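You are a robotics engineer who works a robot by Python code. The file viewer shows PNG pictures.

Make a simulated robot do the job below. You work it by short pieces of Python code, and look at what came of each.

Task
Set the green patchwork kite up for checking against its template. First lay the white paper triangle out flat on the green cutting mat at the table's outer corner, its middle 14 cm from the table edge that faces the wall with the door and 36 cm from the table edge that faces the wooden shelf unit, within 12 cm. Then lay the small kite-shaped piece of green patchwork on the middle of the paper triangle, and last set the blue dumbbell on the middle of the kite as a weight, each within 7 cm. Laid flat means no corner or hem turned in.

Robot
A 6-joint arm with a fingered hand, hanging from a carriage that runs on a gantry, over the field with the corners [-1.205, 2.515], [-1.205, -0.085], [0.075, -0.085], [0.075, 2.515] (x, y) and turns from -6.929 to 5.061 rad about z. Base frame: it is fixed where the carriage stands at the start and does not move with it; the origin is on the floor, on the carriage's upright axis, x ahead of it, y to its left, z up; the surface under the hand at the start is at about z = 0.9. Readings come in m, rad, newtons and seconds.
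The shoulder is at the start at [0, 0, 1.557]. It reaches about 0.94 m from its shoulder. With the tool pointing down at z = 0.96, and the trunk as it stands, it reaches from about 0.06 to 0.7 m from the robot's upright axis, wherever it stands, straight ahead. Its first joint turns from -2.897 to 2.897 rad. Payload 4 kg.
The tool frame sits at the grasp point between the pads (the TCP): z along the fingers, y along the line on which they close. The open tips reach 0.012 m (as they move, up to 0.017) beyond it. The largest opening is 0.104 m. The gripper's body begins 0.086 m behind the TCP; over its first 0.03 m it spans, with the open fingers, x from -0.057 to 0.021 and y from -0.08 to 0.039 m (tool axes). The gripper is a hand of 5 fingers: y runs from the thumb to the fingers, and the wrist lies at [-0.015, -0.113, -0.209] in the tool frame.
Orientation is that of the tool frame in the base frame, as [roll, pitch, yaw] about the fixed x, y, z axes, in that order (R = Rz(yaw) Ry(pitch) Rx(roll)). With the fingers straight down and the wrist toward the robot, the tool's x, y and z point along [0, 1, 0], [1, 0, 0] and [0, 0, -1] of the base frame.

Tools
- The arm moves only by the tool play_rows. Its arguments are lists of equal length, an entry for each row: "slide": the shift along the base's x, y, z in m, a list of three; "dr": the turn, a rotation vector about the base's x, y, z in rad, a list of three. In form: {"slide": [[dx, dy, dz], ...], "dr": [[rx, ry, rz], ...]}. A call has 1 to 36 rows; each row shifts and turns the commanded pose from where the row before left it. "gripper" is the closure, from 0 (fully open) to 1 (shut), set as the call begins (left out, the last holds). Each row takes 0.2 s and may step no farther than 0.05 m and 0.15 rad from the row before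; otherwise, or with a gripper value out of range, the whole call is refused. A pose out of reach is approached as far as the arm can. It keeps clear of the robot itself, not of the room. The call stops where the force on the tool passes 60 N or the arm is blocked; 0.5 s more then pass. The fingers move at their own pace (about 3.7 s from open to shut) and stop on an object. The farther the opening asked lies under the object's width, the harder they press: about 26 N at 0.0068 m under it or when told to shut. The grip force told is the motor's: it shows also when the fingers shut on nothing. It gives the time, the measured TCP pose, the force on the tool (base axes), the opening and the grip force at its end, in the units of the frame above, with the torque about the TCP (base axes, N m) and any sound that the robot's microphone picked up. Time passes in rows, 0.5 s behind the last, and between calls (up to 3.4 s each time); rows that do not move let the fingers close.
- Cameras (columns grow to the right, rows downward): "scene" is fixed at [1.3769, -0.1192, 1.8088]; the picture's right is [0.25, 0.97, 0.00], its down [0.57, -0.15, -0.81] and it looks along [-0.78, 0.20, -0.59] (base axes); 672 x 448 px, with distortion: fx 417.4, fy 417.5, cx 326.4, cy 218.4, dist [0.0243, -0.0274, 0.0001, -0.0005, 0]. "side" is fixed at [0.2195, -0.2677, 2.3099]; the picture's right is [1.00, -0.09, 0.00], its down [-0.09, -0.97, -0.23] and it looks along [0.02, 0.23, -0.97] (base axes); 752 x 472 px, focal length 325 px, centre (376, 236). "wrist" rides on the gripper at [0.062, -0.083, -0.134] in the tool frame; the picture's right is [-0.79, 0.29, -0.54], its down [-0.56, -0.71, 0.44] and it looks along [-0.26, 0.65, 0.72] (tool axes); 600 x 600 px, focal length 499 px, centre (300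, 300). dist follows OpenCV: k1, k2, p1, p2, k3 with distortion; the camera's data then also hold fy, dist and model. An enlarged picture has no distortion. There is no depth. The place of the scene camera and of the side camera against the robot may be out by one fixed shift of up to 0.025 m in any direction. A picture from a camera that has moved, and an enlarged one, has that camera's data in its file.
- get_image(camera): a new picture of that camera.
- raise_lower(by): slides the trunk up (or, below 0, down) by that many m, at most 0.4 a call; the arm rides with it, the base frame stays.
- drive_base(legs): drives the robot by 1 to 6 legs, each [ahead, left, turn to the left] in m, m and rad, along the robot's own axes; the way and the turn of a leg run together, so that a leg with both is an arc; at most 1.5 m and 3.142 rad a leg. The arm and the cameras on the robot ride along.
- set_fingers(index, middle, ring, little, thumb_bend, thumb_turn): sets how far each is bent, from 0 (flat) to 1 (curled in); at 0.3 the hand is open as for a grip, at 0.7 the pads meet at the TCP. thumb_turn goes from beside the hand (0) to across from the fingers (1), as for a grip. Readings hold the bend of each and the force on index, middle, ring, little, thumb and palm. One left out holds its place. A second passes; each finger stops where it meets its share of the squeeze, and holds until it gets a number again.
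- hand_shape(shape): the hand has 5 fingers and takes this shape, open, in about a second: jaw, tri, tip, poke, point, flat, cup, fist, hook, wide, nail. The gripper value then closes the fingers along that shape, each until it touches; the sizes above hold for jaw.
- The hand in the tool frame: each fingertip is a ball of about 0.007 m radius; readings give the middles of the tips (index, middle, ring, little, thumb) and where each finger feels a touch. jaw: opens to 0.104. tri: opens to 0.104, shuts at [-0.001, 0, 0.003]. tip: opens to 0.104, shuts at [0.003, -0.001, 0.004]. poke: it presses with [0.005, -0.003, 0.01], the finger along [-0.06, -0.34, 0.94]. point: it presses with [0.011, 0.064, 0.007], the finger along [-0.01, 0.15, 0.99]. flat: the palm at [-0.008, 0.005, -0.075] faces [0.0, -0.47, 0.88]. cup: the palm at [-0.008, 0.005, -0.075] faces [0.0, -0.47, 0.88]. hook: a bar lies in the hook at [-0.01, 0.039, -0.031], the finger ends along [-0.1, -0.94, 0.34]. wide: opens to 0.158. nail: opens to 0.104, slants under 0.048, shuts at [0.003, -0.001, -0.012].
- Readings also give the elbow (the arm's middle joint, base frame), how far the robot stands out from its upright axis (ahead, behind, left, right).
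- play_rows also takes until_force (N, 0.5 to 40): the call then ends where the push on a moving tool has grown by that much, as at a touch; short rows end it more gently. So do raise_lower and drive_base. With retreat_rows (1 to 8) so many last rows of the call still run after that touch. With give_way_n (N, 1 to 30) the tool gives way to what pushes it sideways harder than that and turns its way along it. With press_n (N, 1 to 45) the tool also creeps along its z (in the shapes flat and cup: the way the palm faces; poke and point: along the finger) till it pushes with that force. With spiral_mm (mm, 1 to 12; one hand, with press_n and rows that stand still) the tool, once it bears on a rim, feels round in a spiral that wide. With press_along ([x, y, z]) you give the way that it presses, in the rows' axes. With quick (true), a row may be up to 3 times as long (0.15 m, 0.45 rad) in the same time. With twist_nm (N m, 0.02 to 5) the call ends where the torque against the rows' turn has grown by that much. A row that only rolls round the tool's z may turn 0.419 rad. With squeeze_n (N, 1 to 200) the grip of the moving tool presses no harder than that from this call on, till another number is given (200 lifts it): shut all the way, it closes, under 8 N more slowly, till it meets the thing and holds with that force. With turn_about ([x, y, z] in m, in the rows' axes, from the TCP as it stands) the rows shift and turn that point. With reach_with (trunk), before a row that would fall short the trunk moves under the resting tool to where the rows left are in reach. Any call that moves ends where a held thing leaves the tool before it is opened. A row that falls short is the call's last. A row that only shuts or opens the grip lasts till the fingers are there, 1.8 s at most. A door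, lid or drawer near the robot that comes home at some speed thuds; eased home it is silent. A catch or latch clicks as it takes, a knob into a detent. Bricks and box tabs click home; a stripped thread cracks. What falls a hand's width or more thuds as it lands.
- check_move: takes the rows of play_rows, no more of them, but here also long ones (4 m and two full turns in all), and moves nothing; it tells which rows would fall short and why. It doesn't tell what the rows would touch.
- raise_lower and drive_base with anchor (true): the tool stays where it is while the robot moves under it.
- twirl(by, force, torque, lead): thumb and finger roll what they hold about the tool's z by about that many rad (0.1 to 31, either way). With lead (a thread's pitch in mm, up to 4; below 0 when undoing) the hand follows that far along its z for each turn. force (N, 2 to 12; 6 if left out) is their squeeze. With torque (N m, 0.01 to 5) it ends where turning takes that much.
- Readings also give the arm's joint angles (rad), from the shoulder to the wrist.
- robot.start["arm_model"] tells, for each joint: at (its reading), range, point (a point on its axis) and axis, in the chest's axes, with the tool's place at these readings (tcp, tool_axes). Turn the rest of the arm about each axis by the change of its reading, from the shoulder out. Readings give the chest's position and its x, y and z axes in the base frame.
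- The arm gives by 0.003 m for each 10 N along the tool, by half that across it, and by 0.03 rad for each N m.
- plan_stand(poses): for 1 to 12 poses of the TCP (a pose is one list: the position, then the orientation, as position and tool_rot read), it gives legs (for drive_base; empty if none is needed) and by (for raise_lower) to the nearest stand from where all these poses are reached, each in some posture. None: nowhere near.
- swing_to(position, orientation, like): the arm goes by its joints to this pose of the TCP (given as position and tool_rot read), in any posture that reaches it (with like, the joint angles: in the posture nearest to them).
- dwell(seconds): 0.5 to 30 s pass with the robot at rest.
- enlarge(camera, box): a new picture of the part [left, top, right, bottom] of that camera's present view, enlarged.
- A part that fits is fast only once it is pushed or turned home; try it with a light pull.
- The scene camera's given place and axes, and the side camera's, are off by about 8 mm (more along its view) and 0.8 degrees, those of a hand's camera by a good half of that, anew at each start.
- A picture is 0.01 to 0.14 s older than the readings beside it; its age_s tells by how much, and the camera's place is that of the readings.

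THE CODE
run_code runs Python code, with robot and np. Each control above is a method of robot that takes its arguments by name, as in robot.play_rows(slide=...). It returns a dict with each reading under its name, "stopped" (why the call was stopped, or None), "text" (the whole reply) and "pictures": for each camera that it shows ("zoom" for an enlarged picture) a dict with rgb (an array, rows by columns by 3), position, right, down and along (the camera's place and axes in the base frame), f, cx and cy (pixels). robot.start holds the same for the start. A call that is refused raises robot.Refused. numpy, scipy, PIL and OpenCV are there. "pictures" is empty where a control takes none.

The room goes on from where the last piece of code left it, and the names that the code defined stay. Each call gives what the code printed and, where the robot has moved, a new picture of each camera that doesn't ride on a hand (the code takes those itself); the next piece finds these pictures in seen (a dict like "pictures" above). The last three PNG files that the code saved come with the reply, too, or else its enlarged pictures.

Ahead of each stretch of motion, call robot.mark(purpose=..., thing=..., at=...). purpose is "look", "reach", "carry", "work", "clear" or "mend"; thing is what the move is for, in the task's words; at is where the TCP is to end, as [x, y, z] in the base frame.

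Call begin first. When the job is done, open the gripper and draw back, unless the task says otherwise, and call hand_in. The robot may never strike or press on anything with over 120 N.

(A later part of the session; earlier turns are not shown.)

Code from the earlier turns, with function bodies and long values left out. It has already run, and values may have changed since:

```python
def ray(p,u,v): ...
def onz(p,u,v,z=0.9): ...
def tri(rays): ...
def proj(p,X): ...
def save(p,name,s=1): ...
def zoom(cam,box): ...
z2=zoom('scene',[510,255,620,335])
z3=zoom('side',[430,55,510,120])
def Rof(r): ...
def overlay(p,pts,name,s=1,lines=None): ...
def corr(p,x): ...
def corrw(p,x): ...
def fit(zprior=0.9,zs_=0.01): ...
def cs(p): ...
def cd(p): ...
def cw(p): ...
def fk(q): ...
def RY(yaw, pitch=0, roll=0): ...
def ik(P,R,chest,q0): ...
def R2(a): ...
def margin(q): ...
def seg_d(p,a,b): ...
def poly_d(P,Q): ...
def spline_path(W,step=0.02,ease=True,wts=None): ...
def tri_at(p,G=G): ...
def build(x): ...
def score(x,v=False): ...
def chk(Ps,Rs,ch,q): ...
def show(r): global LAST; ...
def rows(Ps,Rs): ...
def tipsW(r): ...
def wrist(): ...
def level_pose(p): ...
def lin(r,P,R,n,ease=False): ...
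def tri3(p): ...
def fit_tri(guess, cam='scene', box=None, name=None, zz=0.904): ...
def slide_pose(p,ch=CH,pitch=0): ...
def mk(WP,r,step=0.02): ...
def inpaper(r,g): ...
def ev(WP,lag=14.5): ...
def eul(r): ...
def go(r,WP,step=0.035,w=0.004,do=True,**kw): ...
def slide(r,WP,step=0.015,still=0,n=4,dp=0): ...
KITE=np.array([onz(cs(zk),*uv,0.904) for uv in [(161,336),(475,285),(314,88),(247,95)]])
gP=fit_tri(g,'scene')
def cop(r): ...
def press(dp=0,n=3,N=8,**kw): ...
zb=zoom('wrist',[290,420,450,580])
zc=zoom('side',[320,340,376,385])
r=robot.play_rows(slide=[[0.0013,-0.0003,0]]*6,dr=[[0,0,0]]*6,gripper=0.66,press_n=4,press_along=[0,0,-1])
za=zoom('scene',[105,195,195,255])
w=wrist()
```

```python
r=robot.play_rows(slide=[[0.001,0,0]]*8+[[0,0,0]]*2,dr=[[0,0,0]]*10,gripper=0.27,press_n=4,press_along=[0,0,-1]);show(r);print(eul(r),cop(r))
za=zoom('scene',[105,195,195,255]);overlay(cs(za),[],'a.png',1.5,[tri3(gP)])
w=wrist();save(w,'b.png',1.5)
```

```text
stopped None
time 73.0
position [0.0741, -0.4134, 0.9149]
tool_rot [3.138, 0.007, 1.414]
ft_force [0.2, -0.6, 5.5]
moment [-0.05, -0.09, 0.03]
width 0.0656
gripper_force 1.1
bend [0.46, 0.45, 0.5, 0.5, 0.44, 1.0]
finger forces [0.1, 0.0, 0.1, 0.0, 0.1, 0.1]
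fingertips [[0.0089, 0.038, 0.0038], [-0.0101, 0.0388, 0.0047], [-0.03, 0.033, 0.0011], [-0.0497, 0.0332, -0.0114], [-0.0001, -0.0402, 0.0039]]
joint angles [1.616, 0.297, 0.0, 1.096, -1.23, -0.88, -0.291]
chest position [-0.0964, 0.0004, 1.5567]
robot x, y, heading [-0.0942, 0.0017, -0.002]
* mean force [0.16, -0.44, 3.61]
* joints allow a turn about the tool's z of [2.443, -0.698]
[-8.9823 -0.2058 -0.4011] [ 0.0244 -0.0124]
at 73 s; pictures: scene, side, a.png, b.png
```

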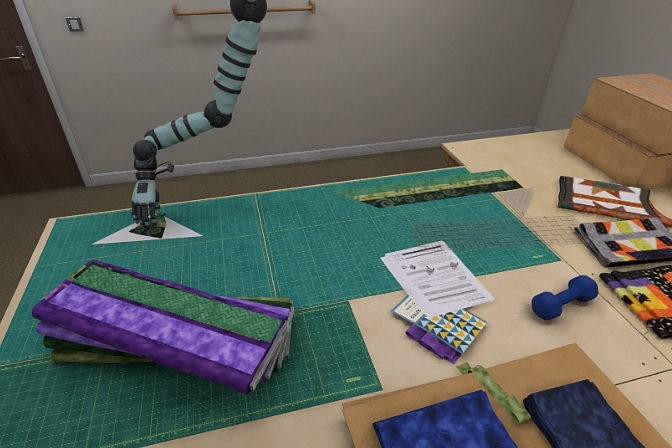

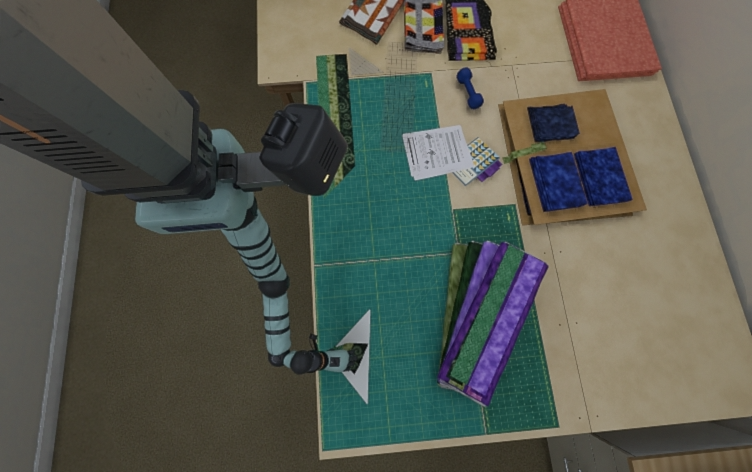

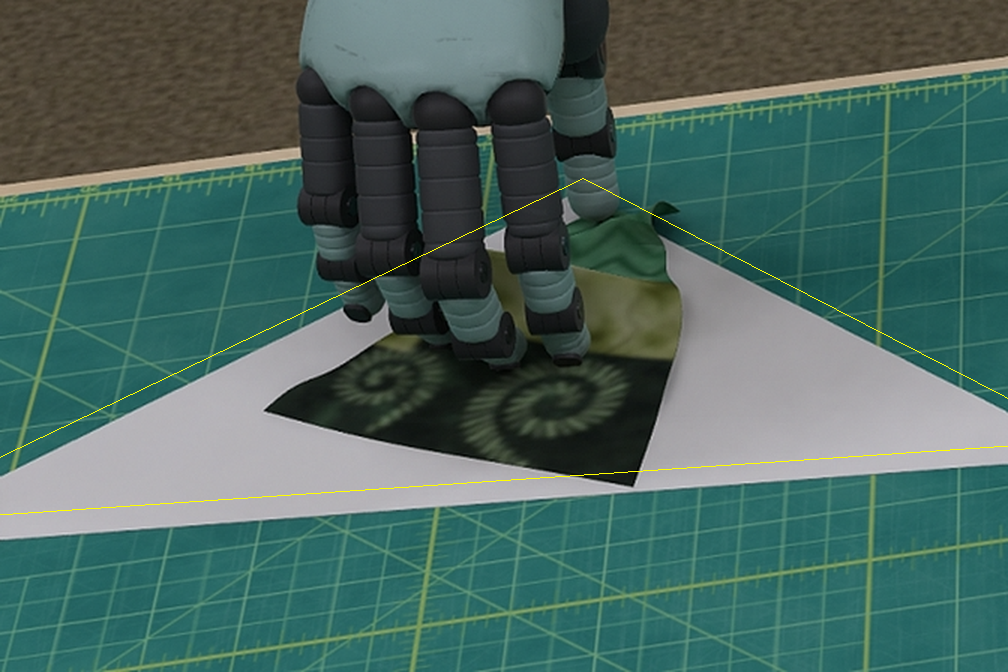

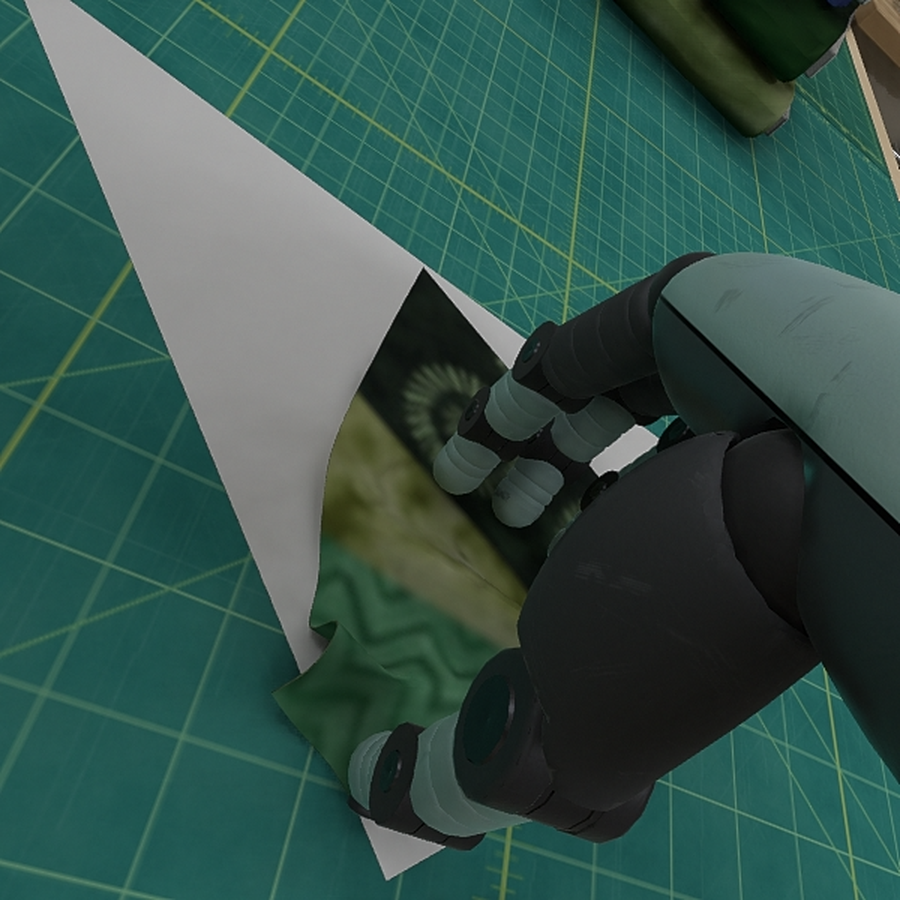

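```python
za=zoom('scene',[140,205,176,229]);save(za,'a.png',1.5)
zb=zoom('wrist',[150,370,380,600]);save(zb,'b.png',1.5)
```

```text
at 73 s; pictures: a.png, b.png
```

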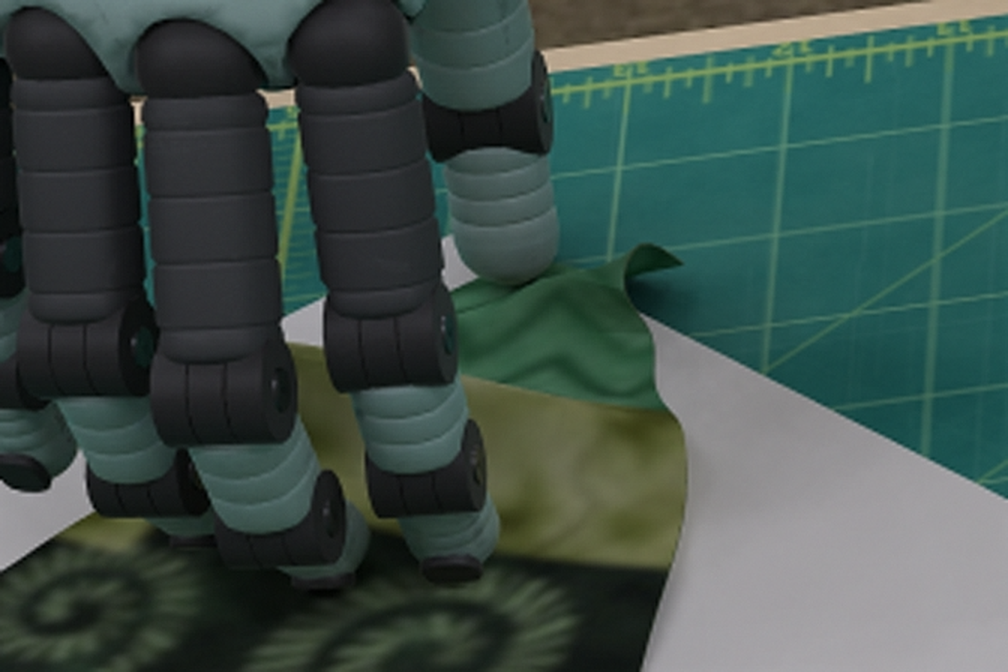

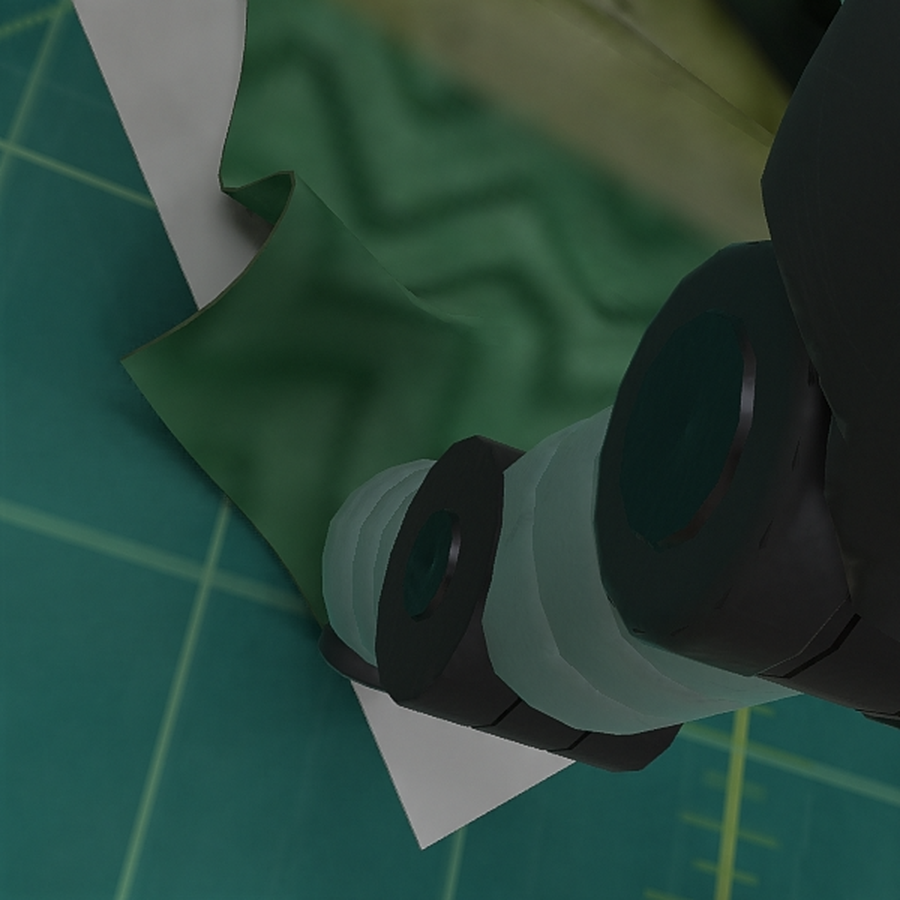

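```python
robot.mark(purpose='clear',thing='kite-shaped piece of green patchwork',at=[0.08,-0.41,0.975])
e=eul(r)
r=go(r,[(0.0742,-0.4134,0.935,-10,e[1],e[2]),(0.08,-0.41,0.975,-24,0,0)],step=0.018,w=0.002)
za=zoom('scene',[120,200,186,244]);overlay(cs(za),[],'a.png',1.5,[])
w=wrist();save(w,'b.png',1.5)
H1,e1=tri([ray(cs(z2),234,284),ray(cd(z3),418,336)]);H2,e2=tri([ray(cs(z2),437,187),ray(cd(z3),336,150)])
print(H1,e1,H2,e2,np.linalg.norm(H1-H2),np.degrees(np.arctan2(*(H2-H1)[1::-1])))
p=cs(z2);print('head dia',160/p['f']*((H1-p['position'])@p['along']),'handle',66/p['f']*(((H1+H2)/2-p['position'])@p['along']))
p=cd(z3);print('head dia',120/p['f']*((H1-p['position'])@p['along']),'handle',52/p['f']*(((H1+H2)/2-p['position'])@p['along']))
```

```text
6 rows; zmin 0.9149 every row is in reach
fingertips at the last pose, as now bent (base frame): [[0.117, -0.417, 0.969], [0.111, -0.435, 0.969], [0.097, -0.45, 0.972], [0.089, -0.469, 0.985], [0.042, -0.394, 0.97]]
stopped None
time 74.6
position [0.0779, -0.4102, 0.9733]
tool_rot [3.141, -0.005, 1.152]
ft_force [0.3, 1.2, 0.4]
moment [0.01, -0.01, 0.01]
width 0.0779
gripper_force 0.1
bend [0.41, 0.41, 0.41, 0.41, 0.4, 0.99]
finger forces [0.1, 0.0, 0.1, 0.0, 0.0, 0.1]
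fingertips [[0.0106, 0.0435, 0.0041], [-0.0104, 0.0449, 0.0038], [-0.0294, 0.0455, 0.0005], [-0.0509, 0.0445, -0.0131], [0.0004, -0.0466, 0.003]]
joint angles [1.6, 0.19, 0.0, 1.477, -1.312, -0.955, 0.161]
chest position [-0.0966, 0.0006, 1.5567]
robot x, y, heading [-0.0942, 0.0017, -0.002]
* joints allow a turn about the tool's z of [1.571, -0.175]
[0.7799 0.6555 0.939 ] [0.0, 0.0] [0.748  0.7992 0.9387] [0.0003, 0.0003] 0.14720161759381775 102.54131405019106
head dia 0.07774278745313834 handle 0.03282099660475992
head dia 0.07805629463699337 handle 0.03417756606482599
at 75 s; pictures: scene, side, a.png, b.png
```

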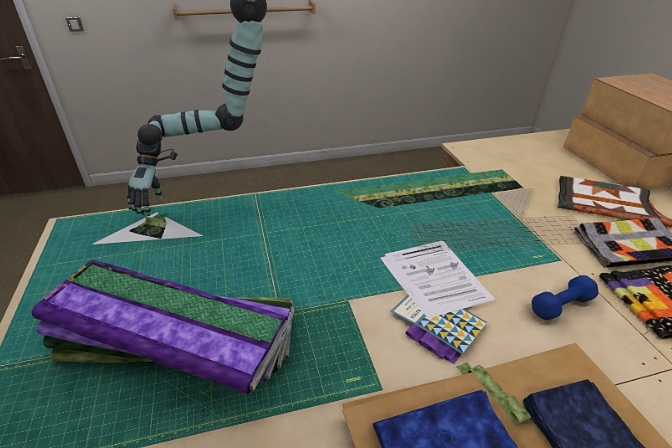

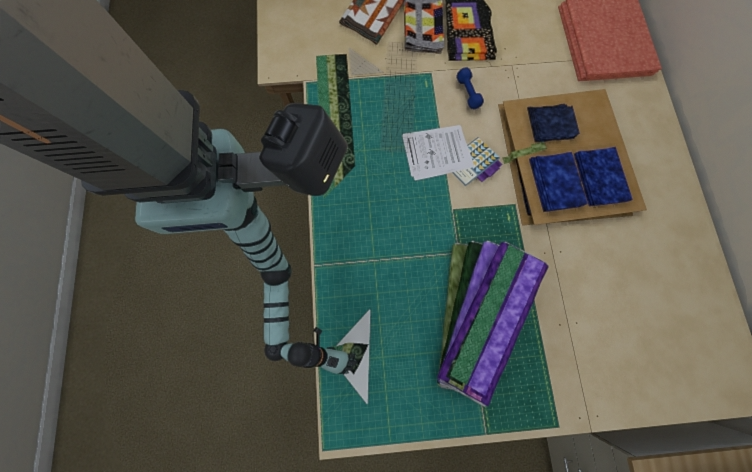

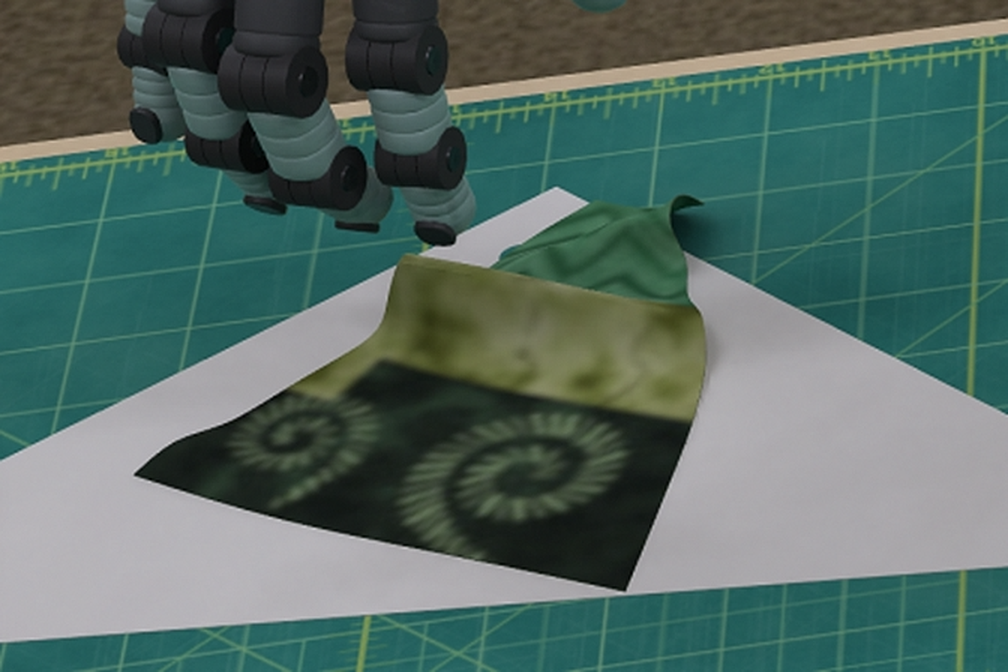

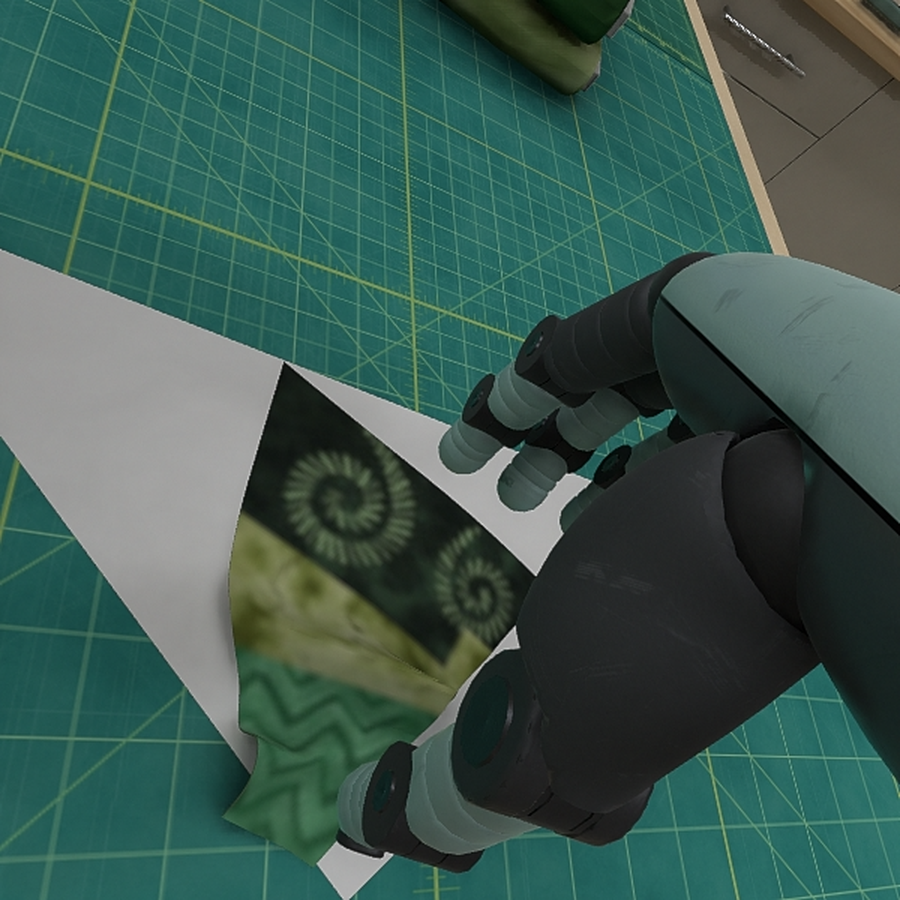

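```python
pts=[('hem+',(626,591),(285,362)),('dy+',(693,421),(241,511)),('yg+',(692,304),(236,645)),('crease',(676,198),(258,736)),('n+',(704,202),(222,819)),('n-',(592,200),(313,867)),('ridge-',(403,256),(452,695)),('step',(381,361),(445,667))]
K={}
for n,a,b in pts:
    K[n],e=tri([ray(cs(za),a[0]/1.5,a[1]/1.5),ray(cw(w),b[0]/1.5,b[1]/1.5)]);print(n,K[n],e)
K['hem-']=onz(cs(za),134/1.5,474/1.5,0.905);K['g-']=onz(cs(za),497/1.5,262/1.5,0.906);K['dy-']=onz(cs(za),290/1.5,388/1.5,0.907);print(K['hem-'],K['g-'],K['dy-'])
def area_c(P):
    P=np.array(P)[:,:2];x,y=P.T;x1,y1=np.roll(P,-1,0).T;c=x*y1-x1*y;A=c.sum()/2
    return abs(A),np.array([((x+x1)*c).sum(),((y+y1)*c).sum()])/6/A
print(area_c(KITE),area_c([K[n] for n in ['hem+','dy+','yg+','crease','n+','n-','g-','ridge-','dy-','hem-']]))
gP=fit_tri(gP,'scene');print(tri_at(gP))
zc=zoom('side',[315,330,395,385]);save(zc,'c.png',1.3)
```

```text
hem+ [ 0.1824 -0.3917  0.9052] [0.0004, 0.0004]
dy+ [ 0.1233 -0.3804  0.9067] [0.0005, 0.0005]
yg+ [ 0.0825 -0.3814  0.9109] [0.0011, 0.0011]
crease [ 0.0575 -0.3838  0.9245] [0.0008, 0.0008]
n+ [ 0.0407 -0.381   0.9112] [0.001, 0.001]
n- [ 0.0294 -0.4071  0.908 ] [0.0019, 0.0019]
ridge- [ 0.0698 -0.4418  0.9251] [0.0027, 0.0027]
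step [ 0.0827 -0.451   0.9062] [0.0016, 0.0016]
[ 0.1112 -0.5036  0.905 ] [ 0.0463 -0.4299  0.906 ] [ 0.0883 -0.4718  0.907 ]
(np.float64(0.012584642672483376), array([ 0.3116, -0.1363])) (np.float64(0.010007269181186065), array([ 0.1048, -0.4235]))
scene pose [ 0.124  -0.496  84.2132] centroid [ 0.1226 -0.4301] med res 0.0003866791029199914
[[ 0.1556 -0.6155]
 [ 0.0154 -0.4194]
 [ 0.197  -0.2555]]
at 75 s; pictures: c.png
```

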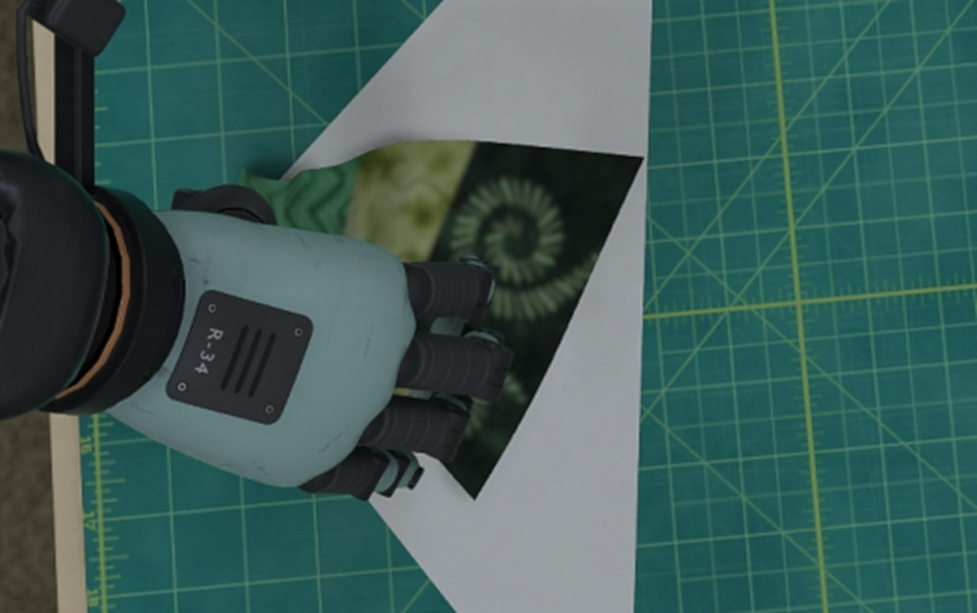

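```python
robot.mark(purpose='work',thing='kite-shaped piece of green patchwork',at=[0.076,-0.427,0.915])
r=go(r,[(0.0762,-0.423,0.945,-45,-0.3,0),(0.0758,-0.427,0.919,-49,-0.3,0)],step=0.018,w=0.002)
r=press(0,4,N=5)
print(tipsW(r))
def copy_(r):
    a=np.radians(eul(r)[0]);return cop(r)@[np.cos(a),np.sin(a)]
print('cop along',copy_(r))
za=zoom('scene',[120,200,186,244]);save(za,'a.png',1.5)
w=wrist();save(w,'b.png',1.5)
```

```text
7 rows; zmin 0.919 every row is in reach
fingertips at the last pose, as now bent (base frame): [[0.113, -0.453, 0.915], [0.099, -0.467, 0.915], [0.084, -0.48, 0.918], [0.067, -0.494, 0.932], [0.047, -0.392, 0.915]]
stopped None
time 76.5
position [0.0781, -0.4275, 0.918]
tool_rot [3.139, -0.003, 0.717]
ft_force [0.6, 0.4, 0.8]
moment [-0.02, 0.03, 0.0]
width 0.0779
gripper_force 0.0
bend [0.41, 0.41, 0.41, 0.41, 0.4, 0.99]
finger forces [0.0, 0.0, 0.0, 0.1, 0.0, 0.0]
fingertips [[0.0106, 0.0435, 0.0041], [-0.0104, 0.0449, 0.0038], [-0.0294, 0.0455, 0.0005], [-0.0509, 0.0445, -0.0131], [0.0004, -0.0466, 0.003]]
joint angles [1.443, 0.033, 0.0, 1.482, -0.555, -0.874, -0.045]
chest position [-0.0965, 0.0006, 1.5567]
robot x, y, heading [-0.0942, 0.0017, -0.002]
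* joints allow a turn about the tool's z of [2.269, -1.396]
stopped None
time 77.5
position [0.078, -0.4297, 0.9132]
tool_rot [3.134, -0.001, 0.72]
ft_force [-0.6, 1.5, 5.9]
moment [-0.06, 0.02, 0.0]
width 0.0776
gripper_force 0.0
bend [0.41, 0.42, 0.41, 0.41, 0.39, 0.99]
finger forces [0.0, 0.0, 0.0, 0.0, 0.0, 0.1]
fingertips [[0.0106, 0.0435, 0.0041], [-0.0095, 0.044, 0.0027], [-0.0294, 0.0455, 0.0005], [-0.0509, 0.0445, -0.0131], [0.0004, -0.0466, 0.003]]
joint angles [1.44, 0.037, 0.0, 1.461, -0.539, -0.855, -0.063]
chest position [-0.0964, 0.0006, 1.5569]
robot x, y, heading [-0.0942, 0.0018, -0.002]
* mean force [0.0, 0.65, 1.89]
* joints allow a turn about the tool's z of [2.094, -1.222]
[-48.7475  -0.435    0.0573] cop [-0.0106 -0.0359]
[[ 0.1147 -0.4554  0.9094]
 [ 0.0999 -0.4691  0.9108]
 [ 0.0859 -0.4833  0.913 ]
 [ 0.069  -0.4967  0.9266]
 [ 0.0476 -0.3944  0.9098]]
cop along 0.019992163284226254
at 77 s; pictures: scene, side, a.png, b.png
```

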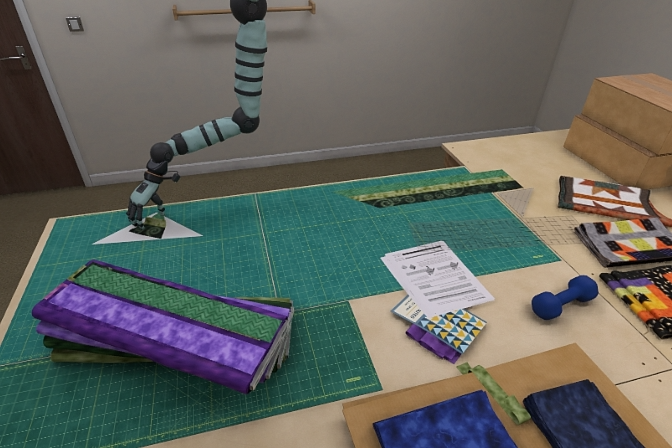

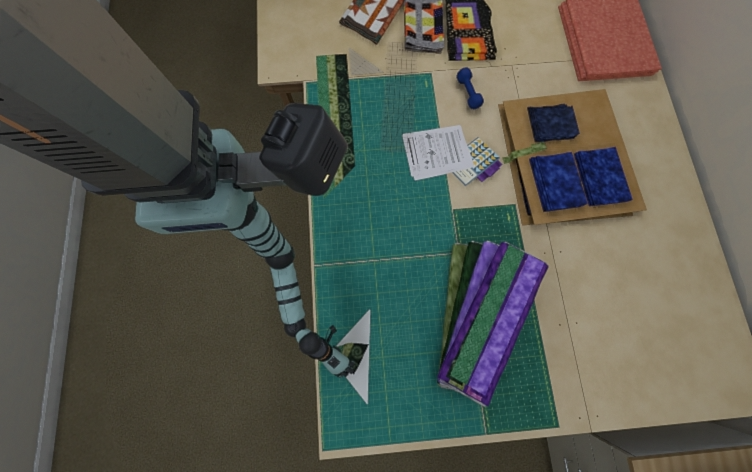

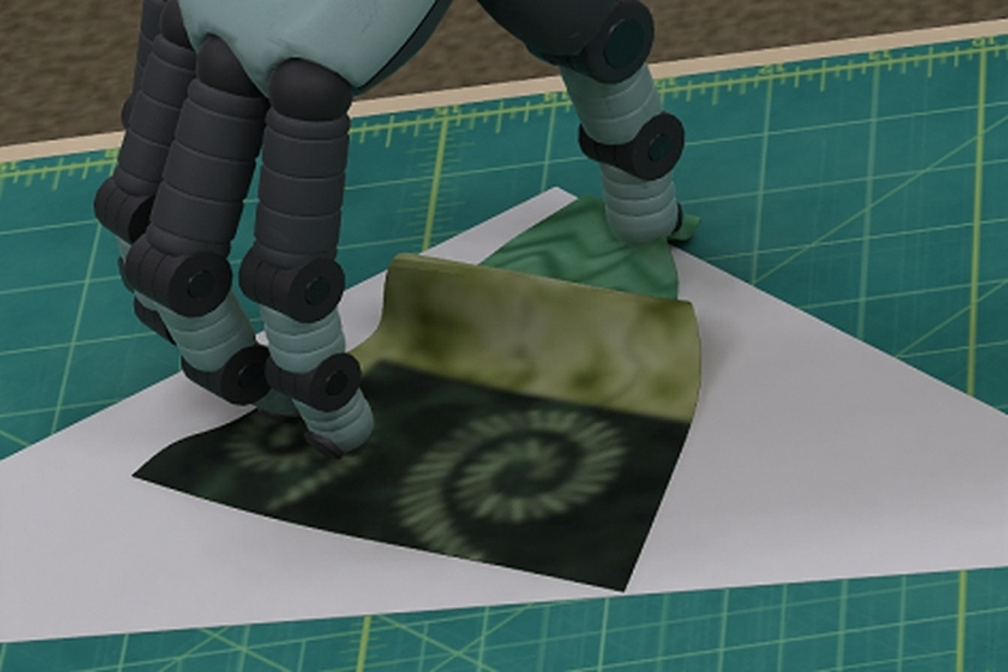

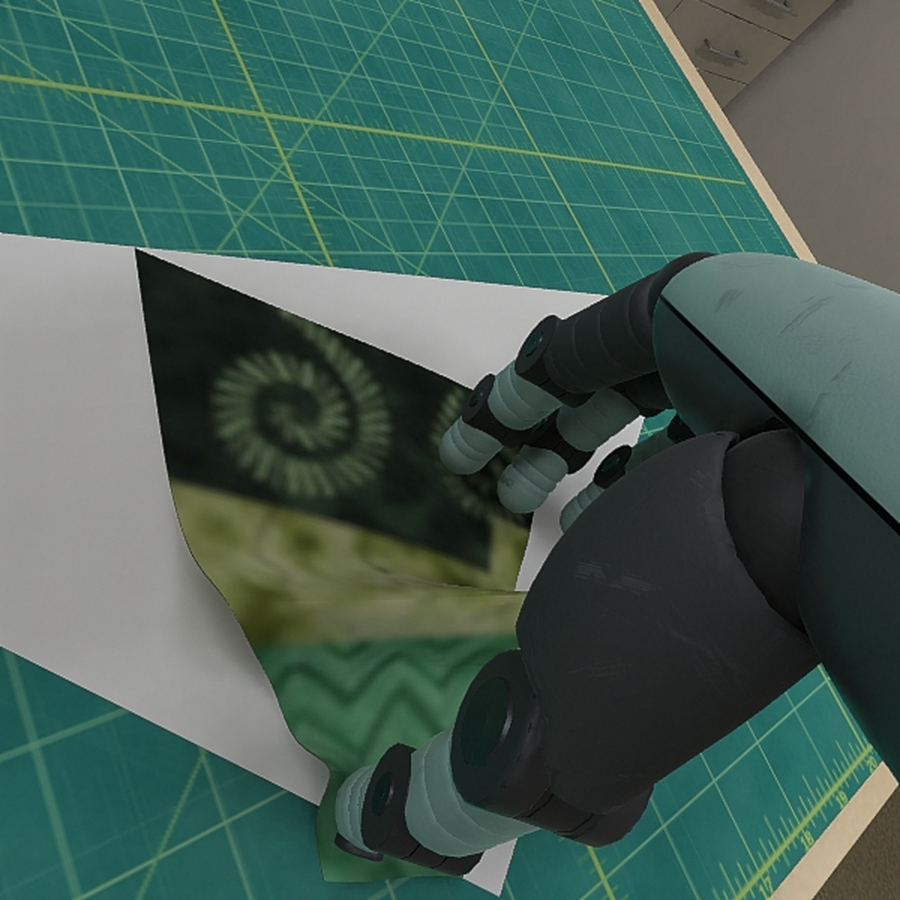

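```python
r=robot.play_rows(slide=[[0.0018,-0.0018,0]]*5+[[0,0,0]]*3,dr=[[0,0,0]]*8,gripper=0.0,press_n=5,press_along=[0,0,-1]);show(r);print(eul(r),copy_(r))
za=zoom('scene',[120,200,186,244]);overlay(cs(za),[],'a.png',1.5,[tri3(gP)])
w=wrist();save(w,'b.png',1.5)
```

```text
stopped None
time 79.5
position [0.0885, -0.4398, 0.912]
tool_rot [3.124, 0.001, 0.721]
ft_force [1.5, 0.1, 5.6]
moment [-0.36, -0.21, 0.09]
width 0.0975
gripper_force 0.0
bend [0.31, 0.29, 0.3, 0.32, 0.1, 0.97]
finger forces [0.0, 0.0, 0.0, 0.0, 0.0, 0.0]
fingertips [[0.0113, 0.0582, 0.0032], [-0.0098, 0.0596, 0.0043], [-0.0312, 0.0591, 0.0015], [-0.0543, 0.0529, -0.0162], [0.0011, -0.0588, 0.001]]
joint angles [1.414, 0.063, 0.0, 1.421, -0.511, -0.833, -0.072]
chest position [-0.0963, 0.0004, 1.5568]
robot x, y, heading [-0.0942, 0.0017, -0.002]
* mean force [0.88, 0.09, 4.21]
* joints allow a turn about the tool's z of [2.094, -1.222]
[-48.6887  -1.008   -0.0573] 0.09569591011663514
at 80 s; pictures: scene, side, a.png, b.png
```

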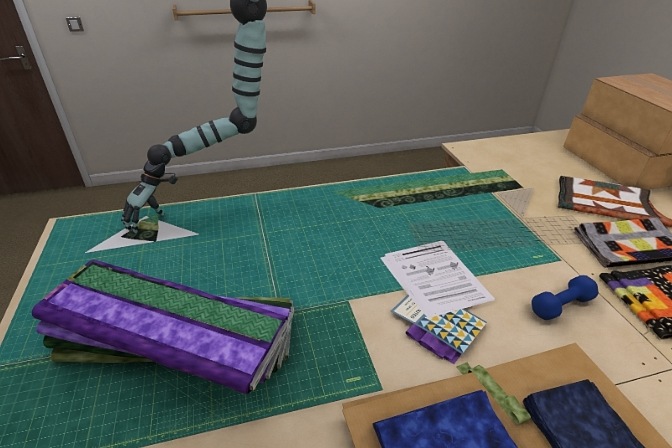

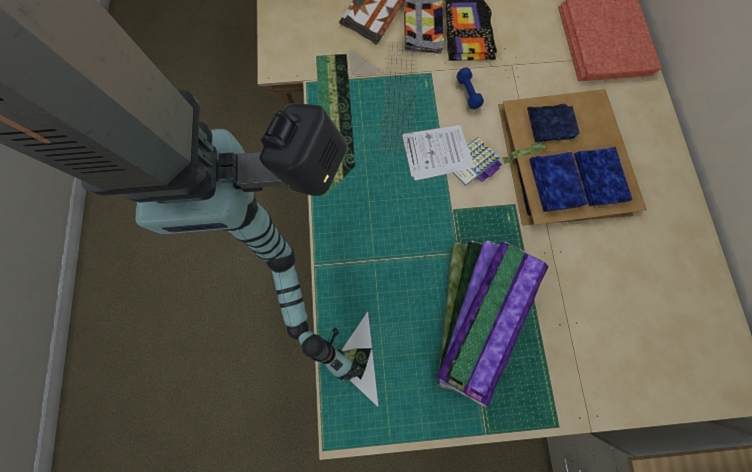

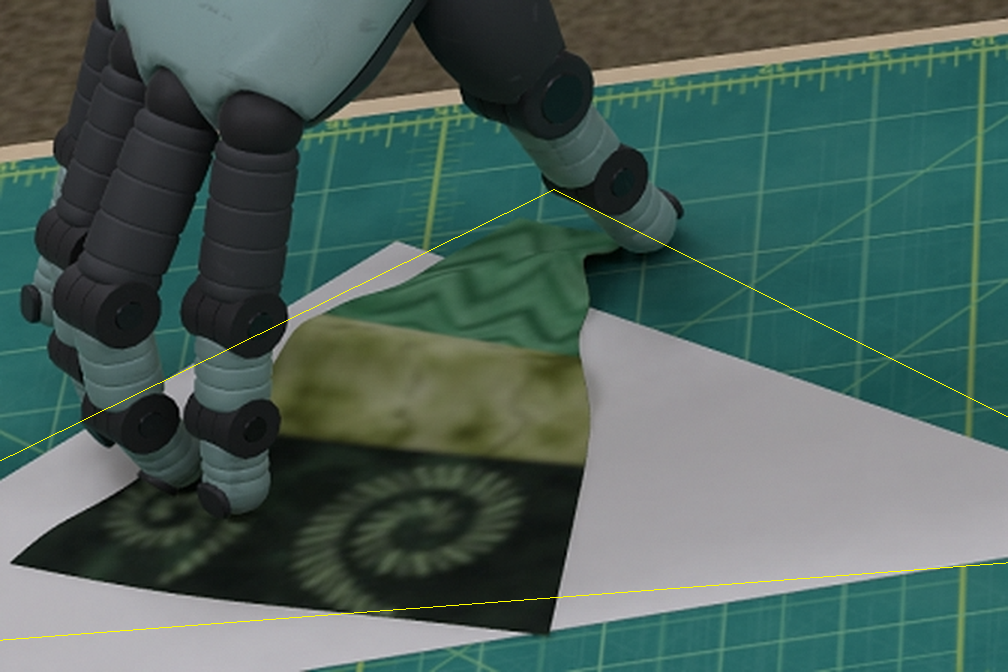

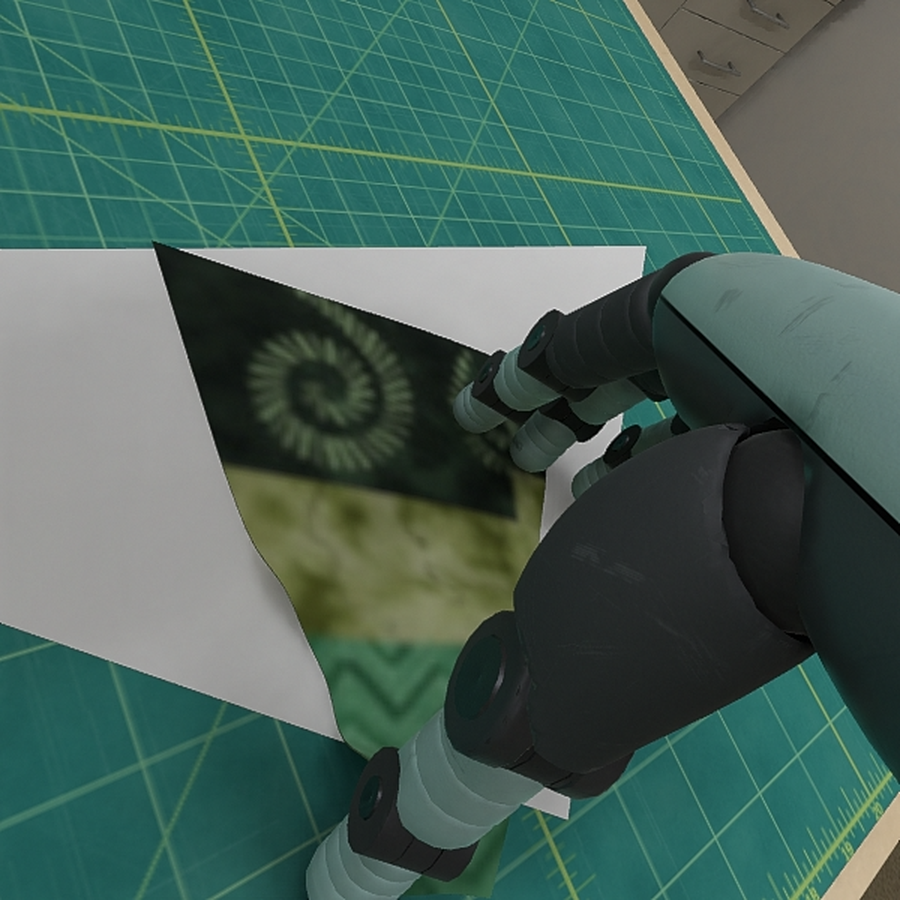

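```python
robot.mark(purpose='clear',thing='kite-shaped piece of green patchwork',at=[0.092,-0.435,1.0])
e=eul(r)
r=go(r,[(0.0885,-0.4398,0.94,e[0],e[1],e[2]),(0.092,-0.435,1.0,-49,0,0)],step=0.022,w=0.002)
za=zoom('scene',[114,204,180,248]);save(za,'a.png',1.5)
w=wrist();save(w,'b.png',1.5)
gP=fit_tri((0.145,-0.515,92),'scene');print(tri_at(gP))
zc=zoom('side',[315,330,395,385]);save(zc,'c.png',1.3)
```

```text
7 rows; zmin 0.912 every row is in reach
fingertips at the last pose, as now bent (base frame): [[0.136, -0.469, 0.993], [0.121, -0.484, 0.992], [0.105, -0.497, 0.995], [0.084, -0.507, 1.013], [0.052, -0.386, 0.997]]
stopped None
time 82.0
position [0.0901, -0.4307, 0.9984]
tool_rot [-3.125, -0.003, 0.712]
ft_force [0.2, -0.6, -0.6]
moment [-0.01, -0.03, 0.01]
width 0.0973
gripper_force 0.0
bend [0.31, 0.3, 0.3, 0.32, 0.11, 0.97]
finger forces [0.0, 0.1, 0.0, 0.1, 0.0, 0.1]
fingertips [[0.0113, 0.0582, 0.0032], [-0.0095, 0.0596, 0.0041], [-0.0312, 0.0591, 0.0015], [-0.0543, 0.0529, -0.0162], [0.0011, -0.0588, 0.001]]
joint angles [1.442, 0.075, 0.0, 1.702, -0.801, -1.1, 0.253]
chest position [-0.0965, 0.0006, 1.5567]
robot x, y, heading [-0.0942, 0.0017, -0.002]
* joints allow a turn about the tool's z of [0.175, -0.524]
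scene pose [ 0.1438 -0.5109 90.5059] centroid [ 0.1352 -0.4456] med res 0.0004761158782145477
[[ 0.1883 -0.6262]
 [ 0.0274 -0.4466]
 [ 0.19   -0.2638]]
at 83 s; pictures: scene, side, a.png, b.png, c.png
```

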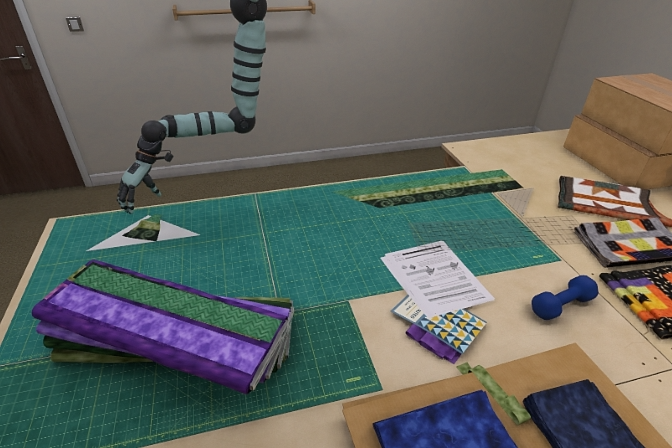

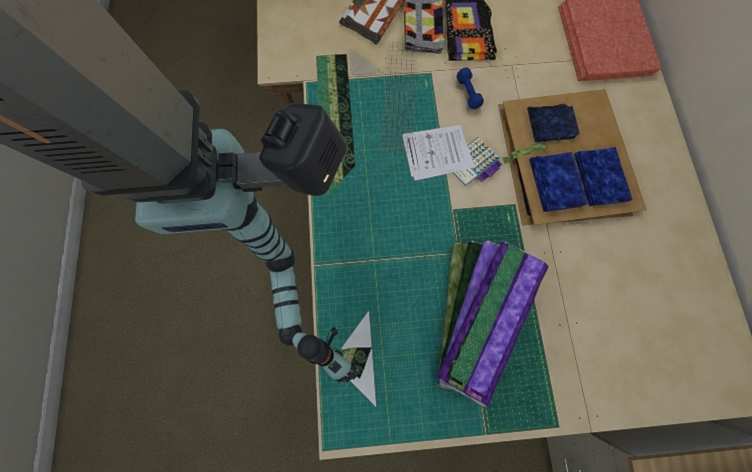

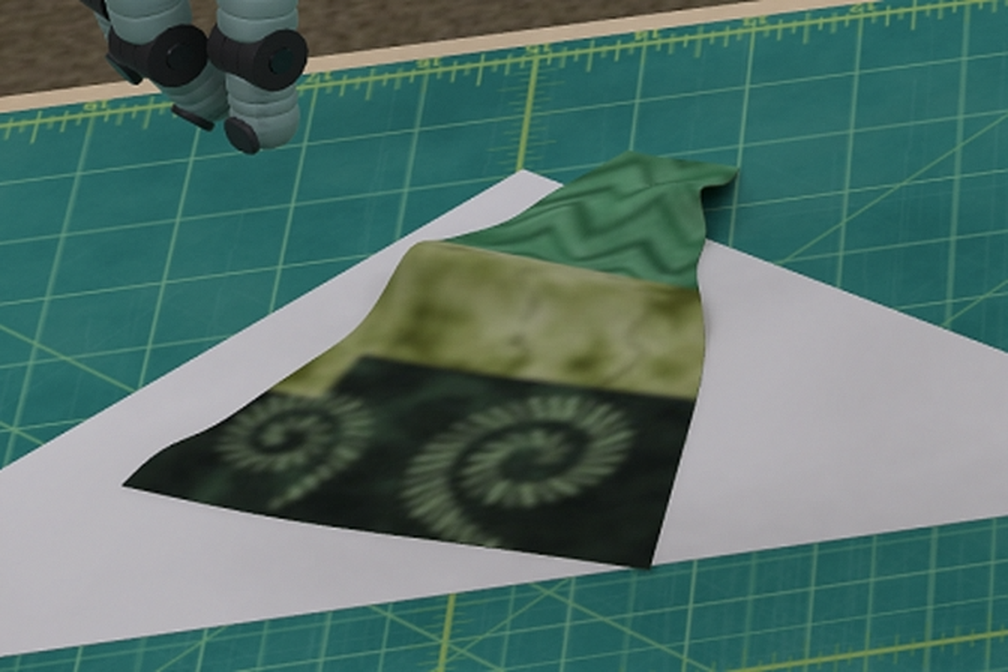

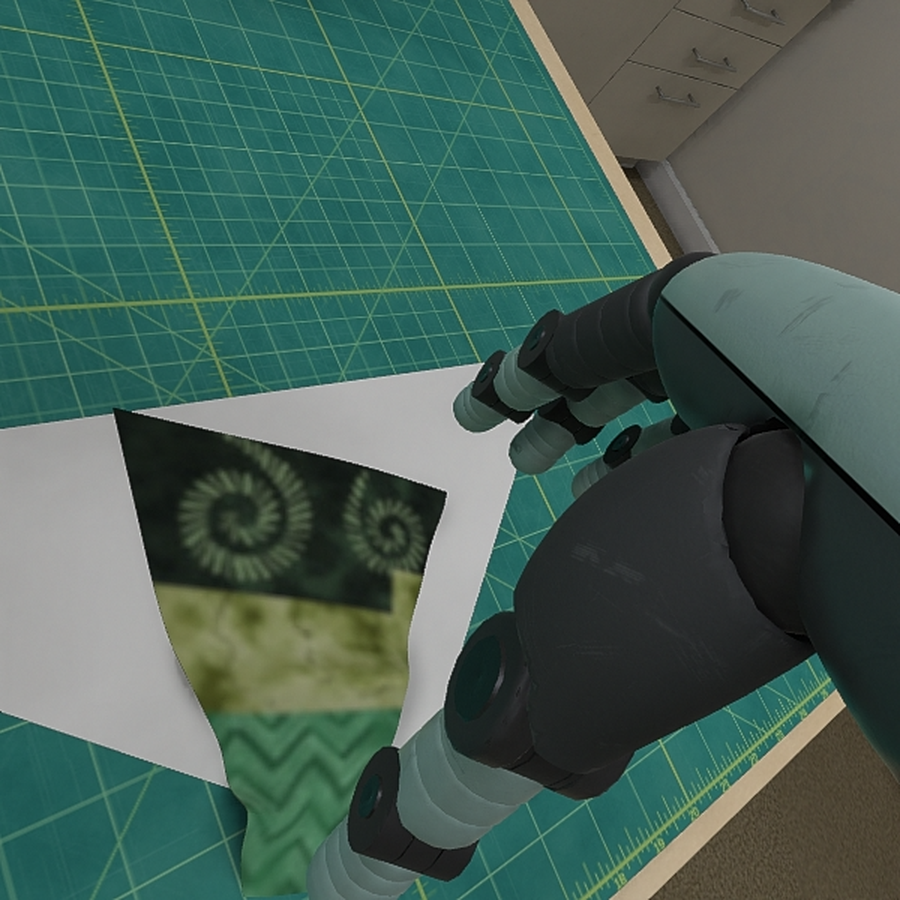

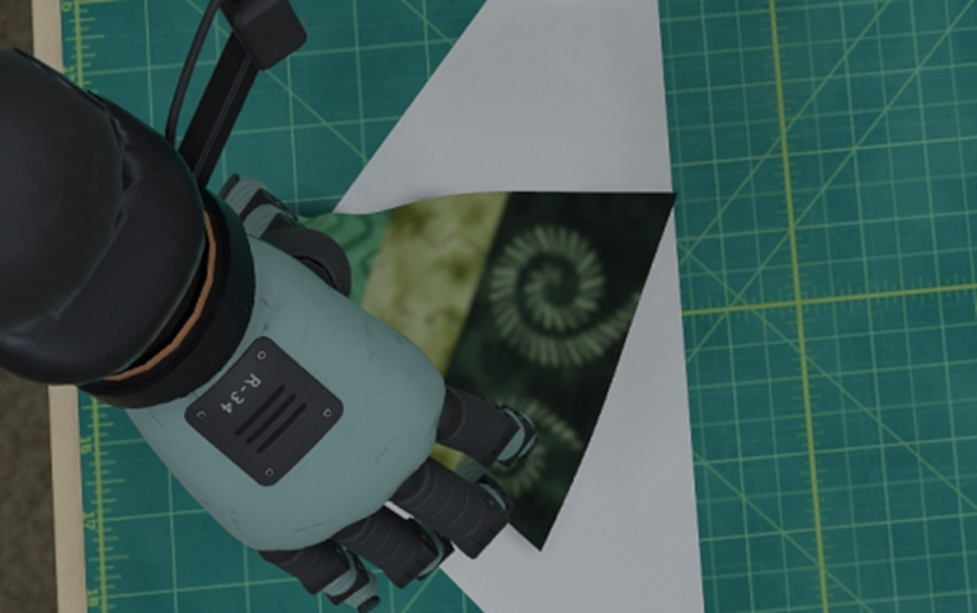

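```python
pts=[('hem+',(651,569),(114,408)),('dy+',(697,399),(153,583)),('yg+',(699,290),(208,712)),('n+',(739,168),(243,896)),('hem-',(122,486),(447,492)),('dy-',(271,391),(423,574)),('step',(359,355),(391,611))]
K={}
for n,a,b in pts:
    K[n],e=tri([ray(cs(za),a[0]/1.5,a[1]/1.5),ray(cw(w),b[0]/1.5,b[1]/1.5)]);print(n,K[n],e)
K['n-']=onz(cs(za),632/1.5,151/1.5,0.905);K['yg-']=onz(cw(w),407/1.5,708/1.5,0.91)
Ak,KC=area_c([K[n] for n in ['hem+','dy+','yg+','n+','n-','yg-','dy-','hem-']]);print(Ak/area_c(KITE)[0],KC,K['n-'],'to paper middle',np.linalg.norm(KC-tri_at(gP).mean(0)))
DC=(H1+H2)/2;yawD=12.5
u=np.array([np.cos(np.radians(yawD)),np.sin(np.radians(yawD)),0]);ax=np.array([-u[1],u[0],0])
GP=DC-0.005*u+0.012*ax;GP[2]=0.918;print(GP)
for cy in (0.62,0.68):
    q,e=ik(np.r_[GP[:2],1.005],RY(yawD),np.array([0.066,cy,1.5567]),[0,0.7,0,0.8,0,-1,0]);print(cy,q,e)
robot.mark(purpose='reach',thing='blue dumbbell',at=GP.round(3).tolist())
r=robot.drive_base(legs=[[0.163,0.65,0]]);show(r)
```

```text
hem+ [ 0.1942 -0.4051  0.906 ] [0.0, 0.0]
dy+ [ 0.135  -0.3987  0.9075] [0.0002, 0.0002]
yg+ [ 0.094  -0.4009  0.909 ] [0.0, 0.0]
n+ [ 0.0463 -0.3943  0.9094] [0.0005, 0.0005]
hem- [ 0.1373 -0.5203  0.9061] [0.0016, 0.0016]
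dy- [ 0.1096 -0.4921  0.9073] [0.0013, 0.0013]
step [ 0.1013 -0.4733  0.9078] [0.0018, 0.0018]
0.890533222896335 [ 0.114  -0.4408] [ 0.026  -0.4216  0.905 ] to paper middle 0.02178286987998014
[0.7565 0.738  0.918 ]
0.62 [-0.1236  0.7061  0.      0.7297 -0.0809 -0.7905 -0.0181] 3.018552542976684e-08
0.68 [-0.0078  0.6856  0.      0.7673 -0.1832 -0.8093 -0.0357] 7.461463474560947e-09
stopped None
time 86.7
position [0.254, 0.2182, 0.998]
tool_rot [-3.125, -0.003, 0.712]
ft_force [0.4, -0.2, 1.3]
moment [0.0, 0.0, 0.02]
width 0.0973
gripper_force 0.0
bend [0.31, 0.3, 0.3, 0.32, 0.11, 0.97]
finger forces [0.1, 0.0, 0.0, 0.1, 0.0, 0.1]
fingertips [[0.0113, 0.0582, 0.0032], [-0.0095, 0.0596, 0.0041], [-0.0312, 0.0591, 0.0015], [-0.0543, 0.0529, -0.0162], [0.0011, -0.0588, 0.001]]
joint angles [1.442, 0.075, 0.0, 1.698, -0.798, -1.098, 0.248]
chest position [0.0673, 0.6489, 1.5569]
robot x, y, heading [0.0642, 0.6474, -0.002]
at 87 s; pictures: scene, side
```

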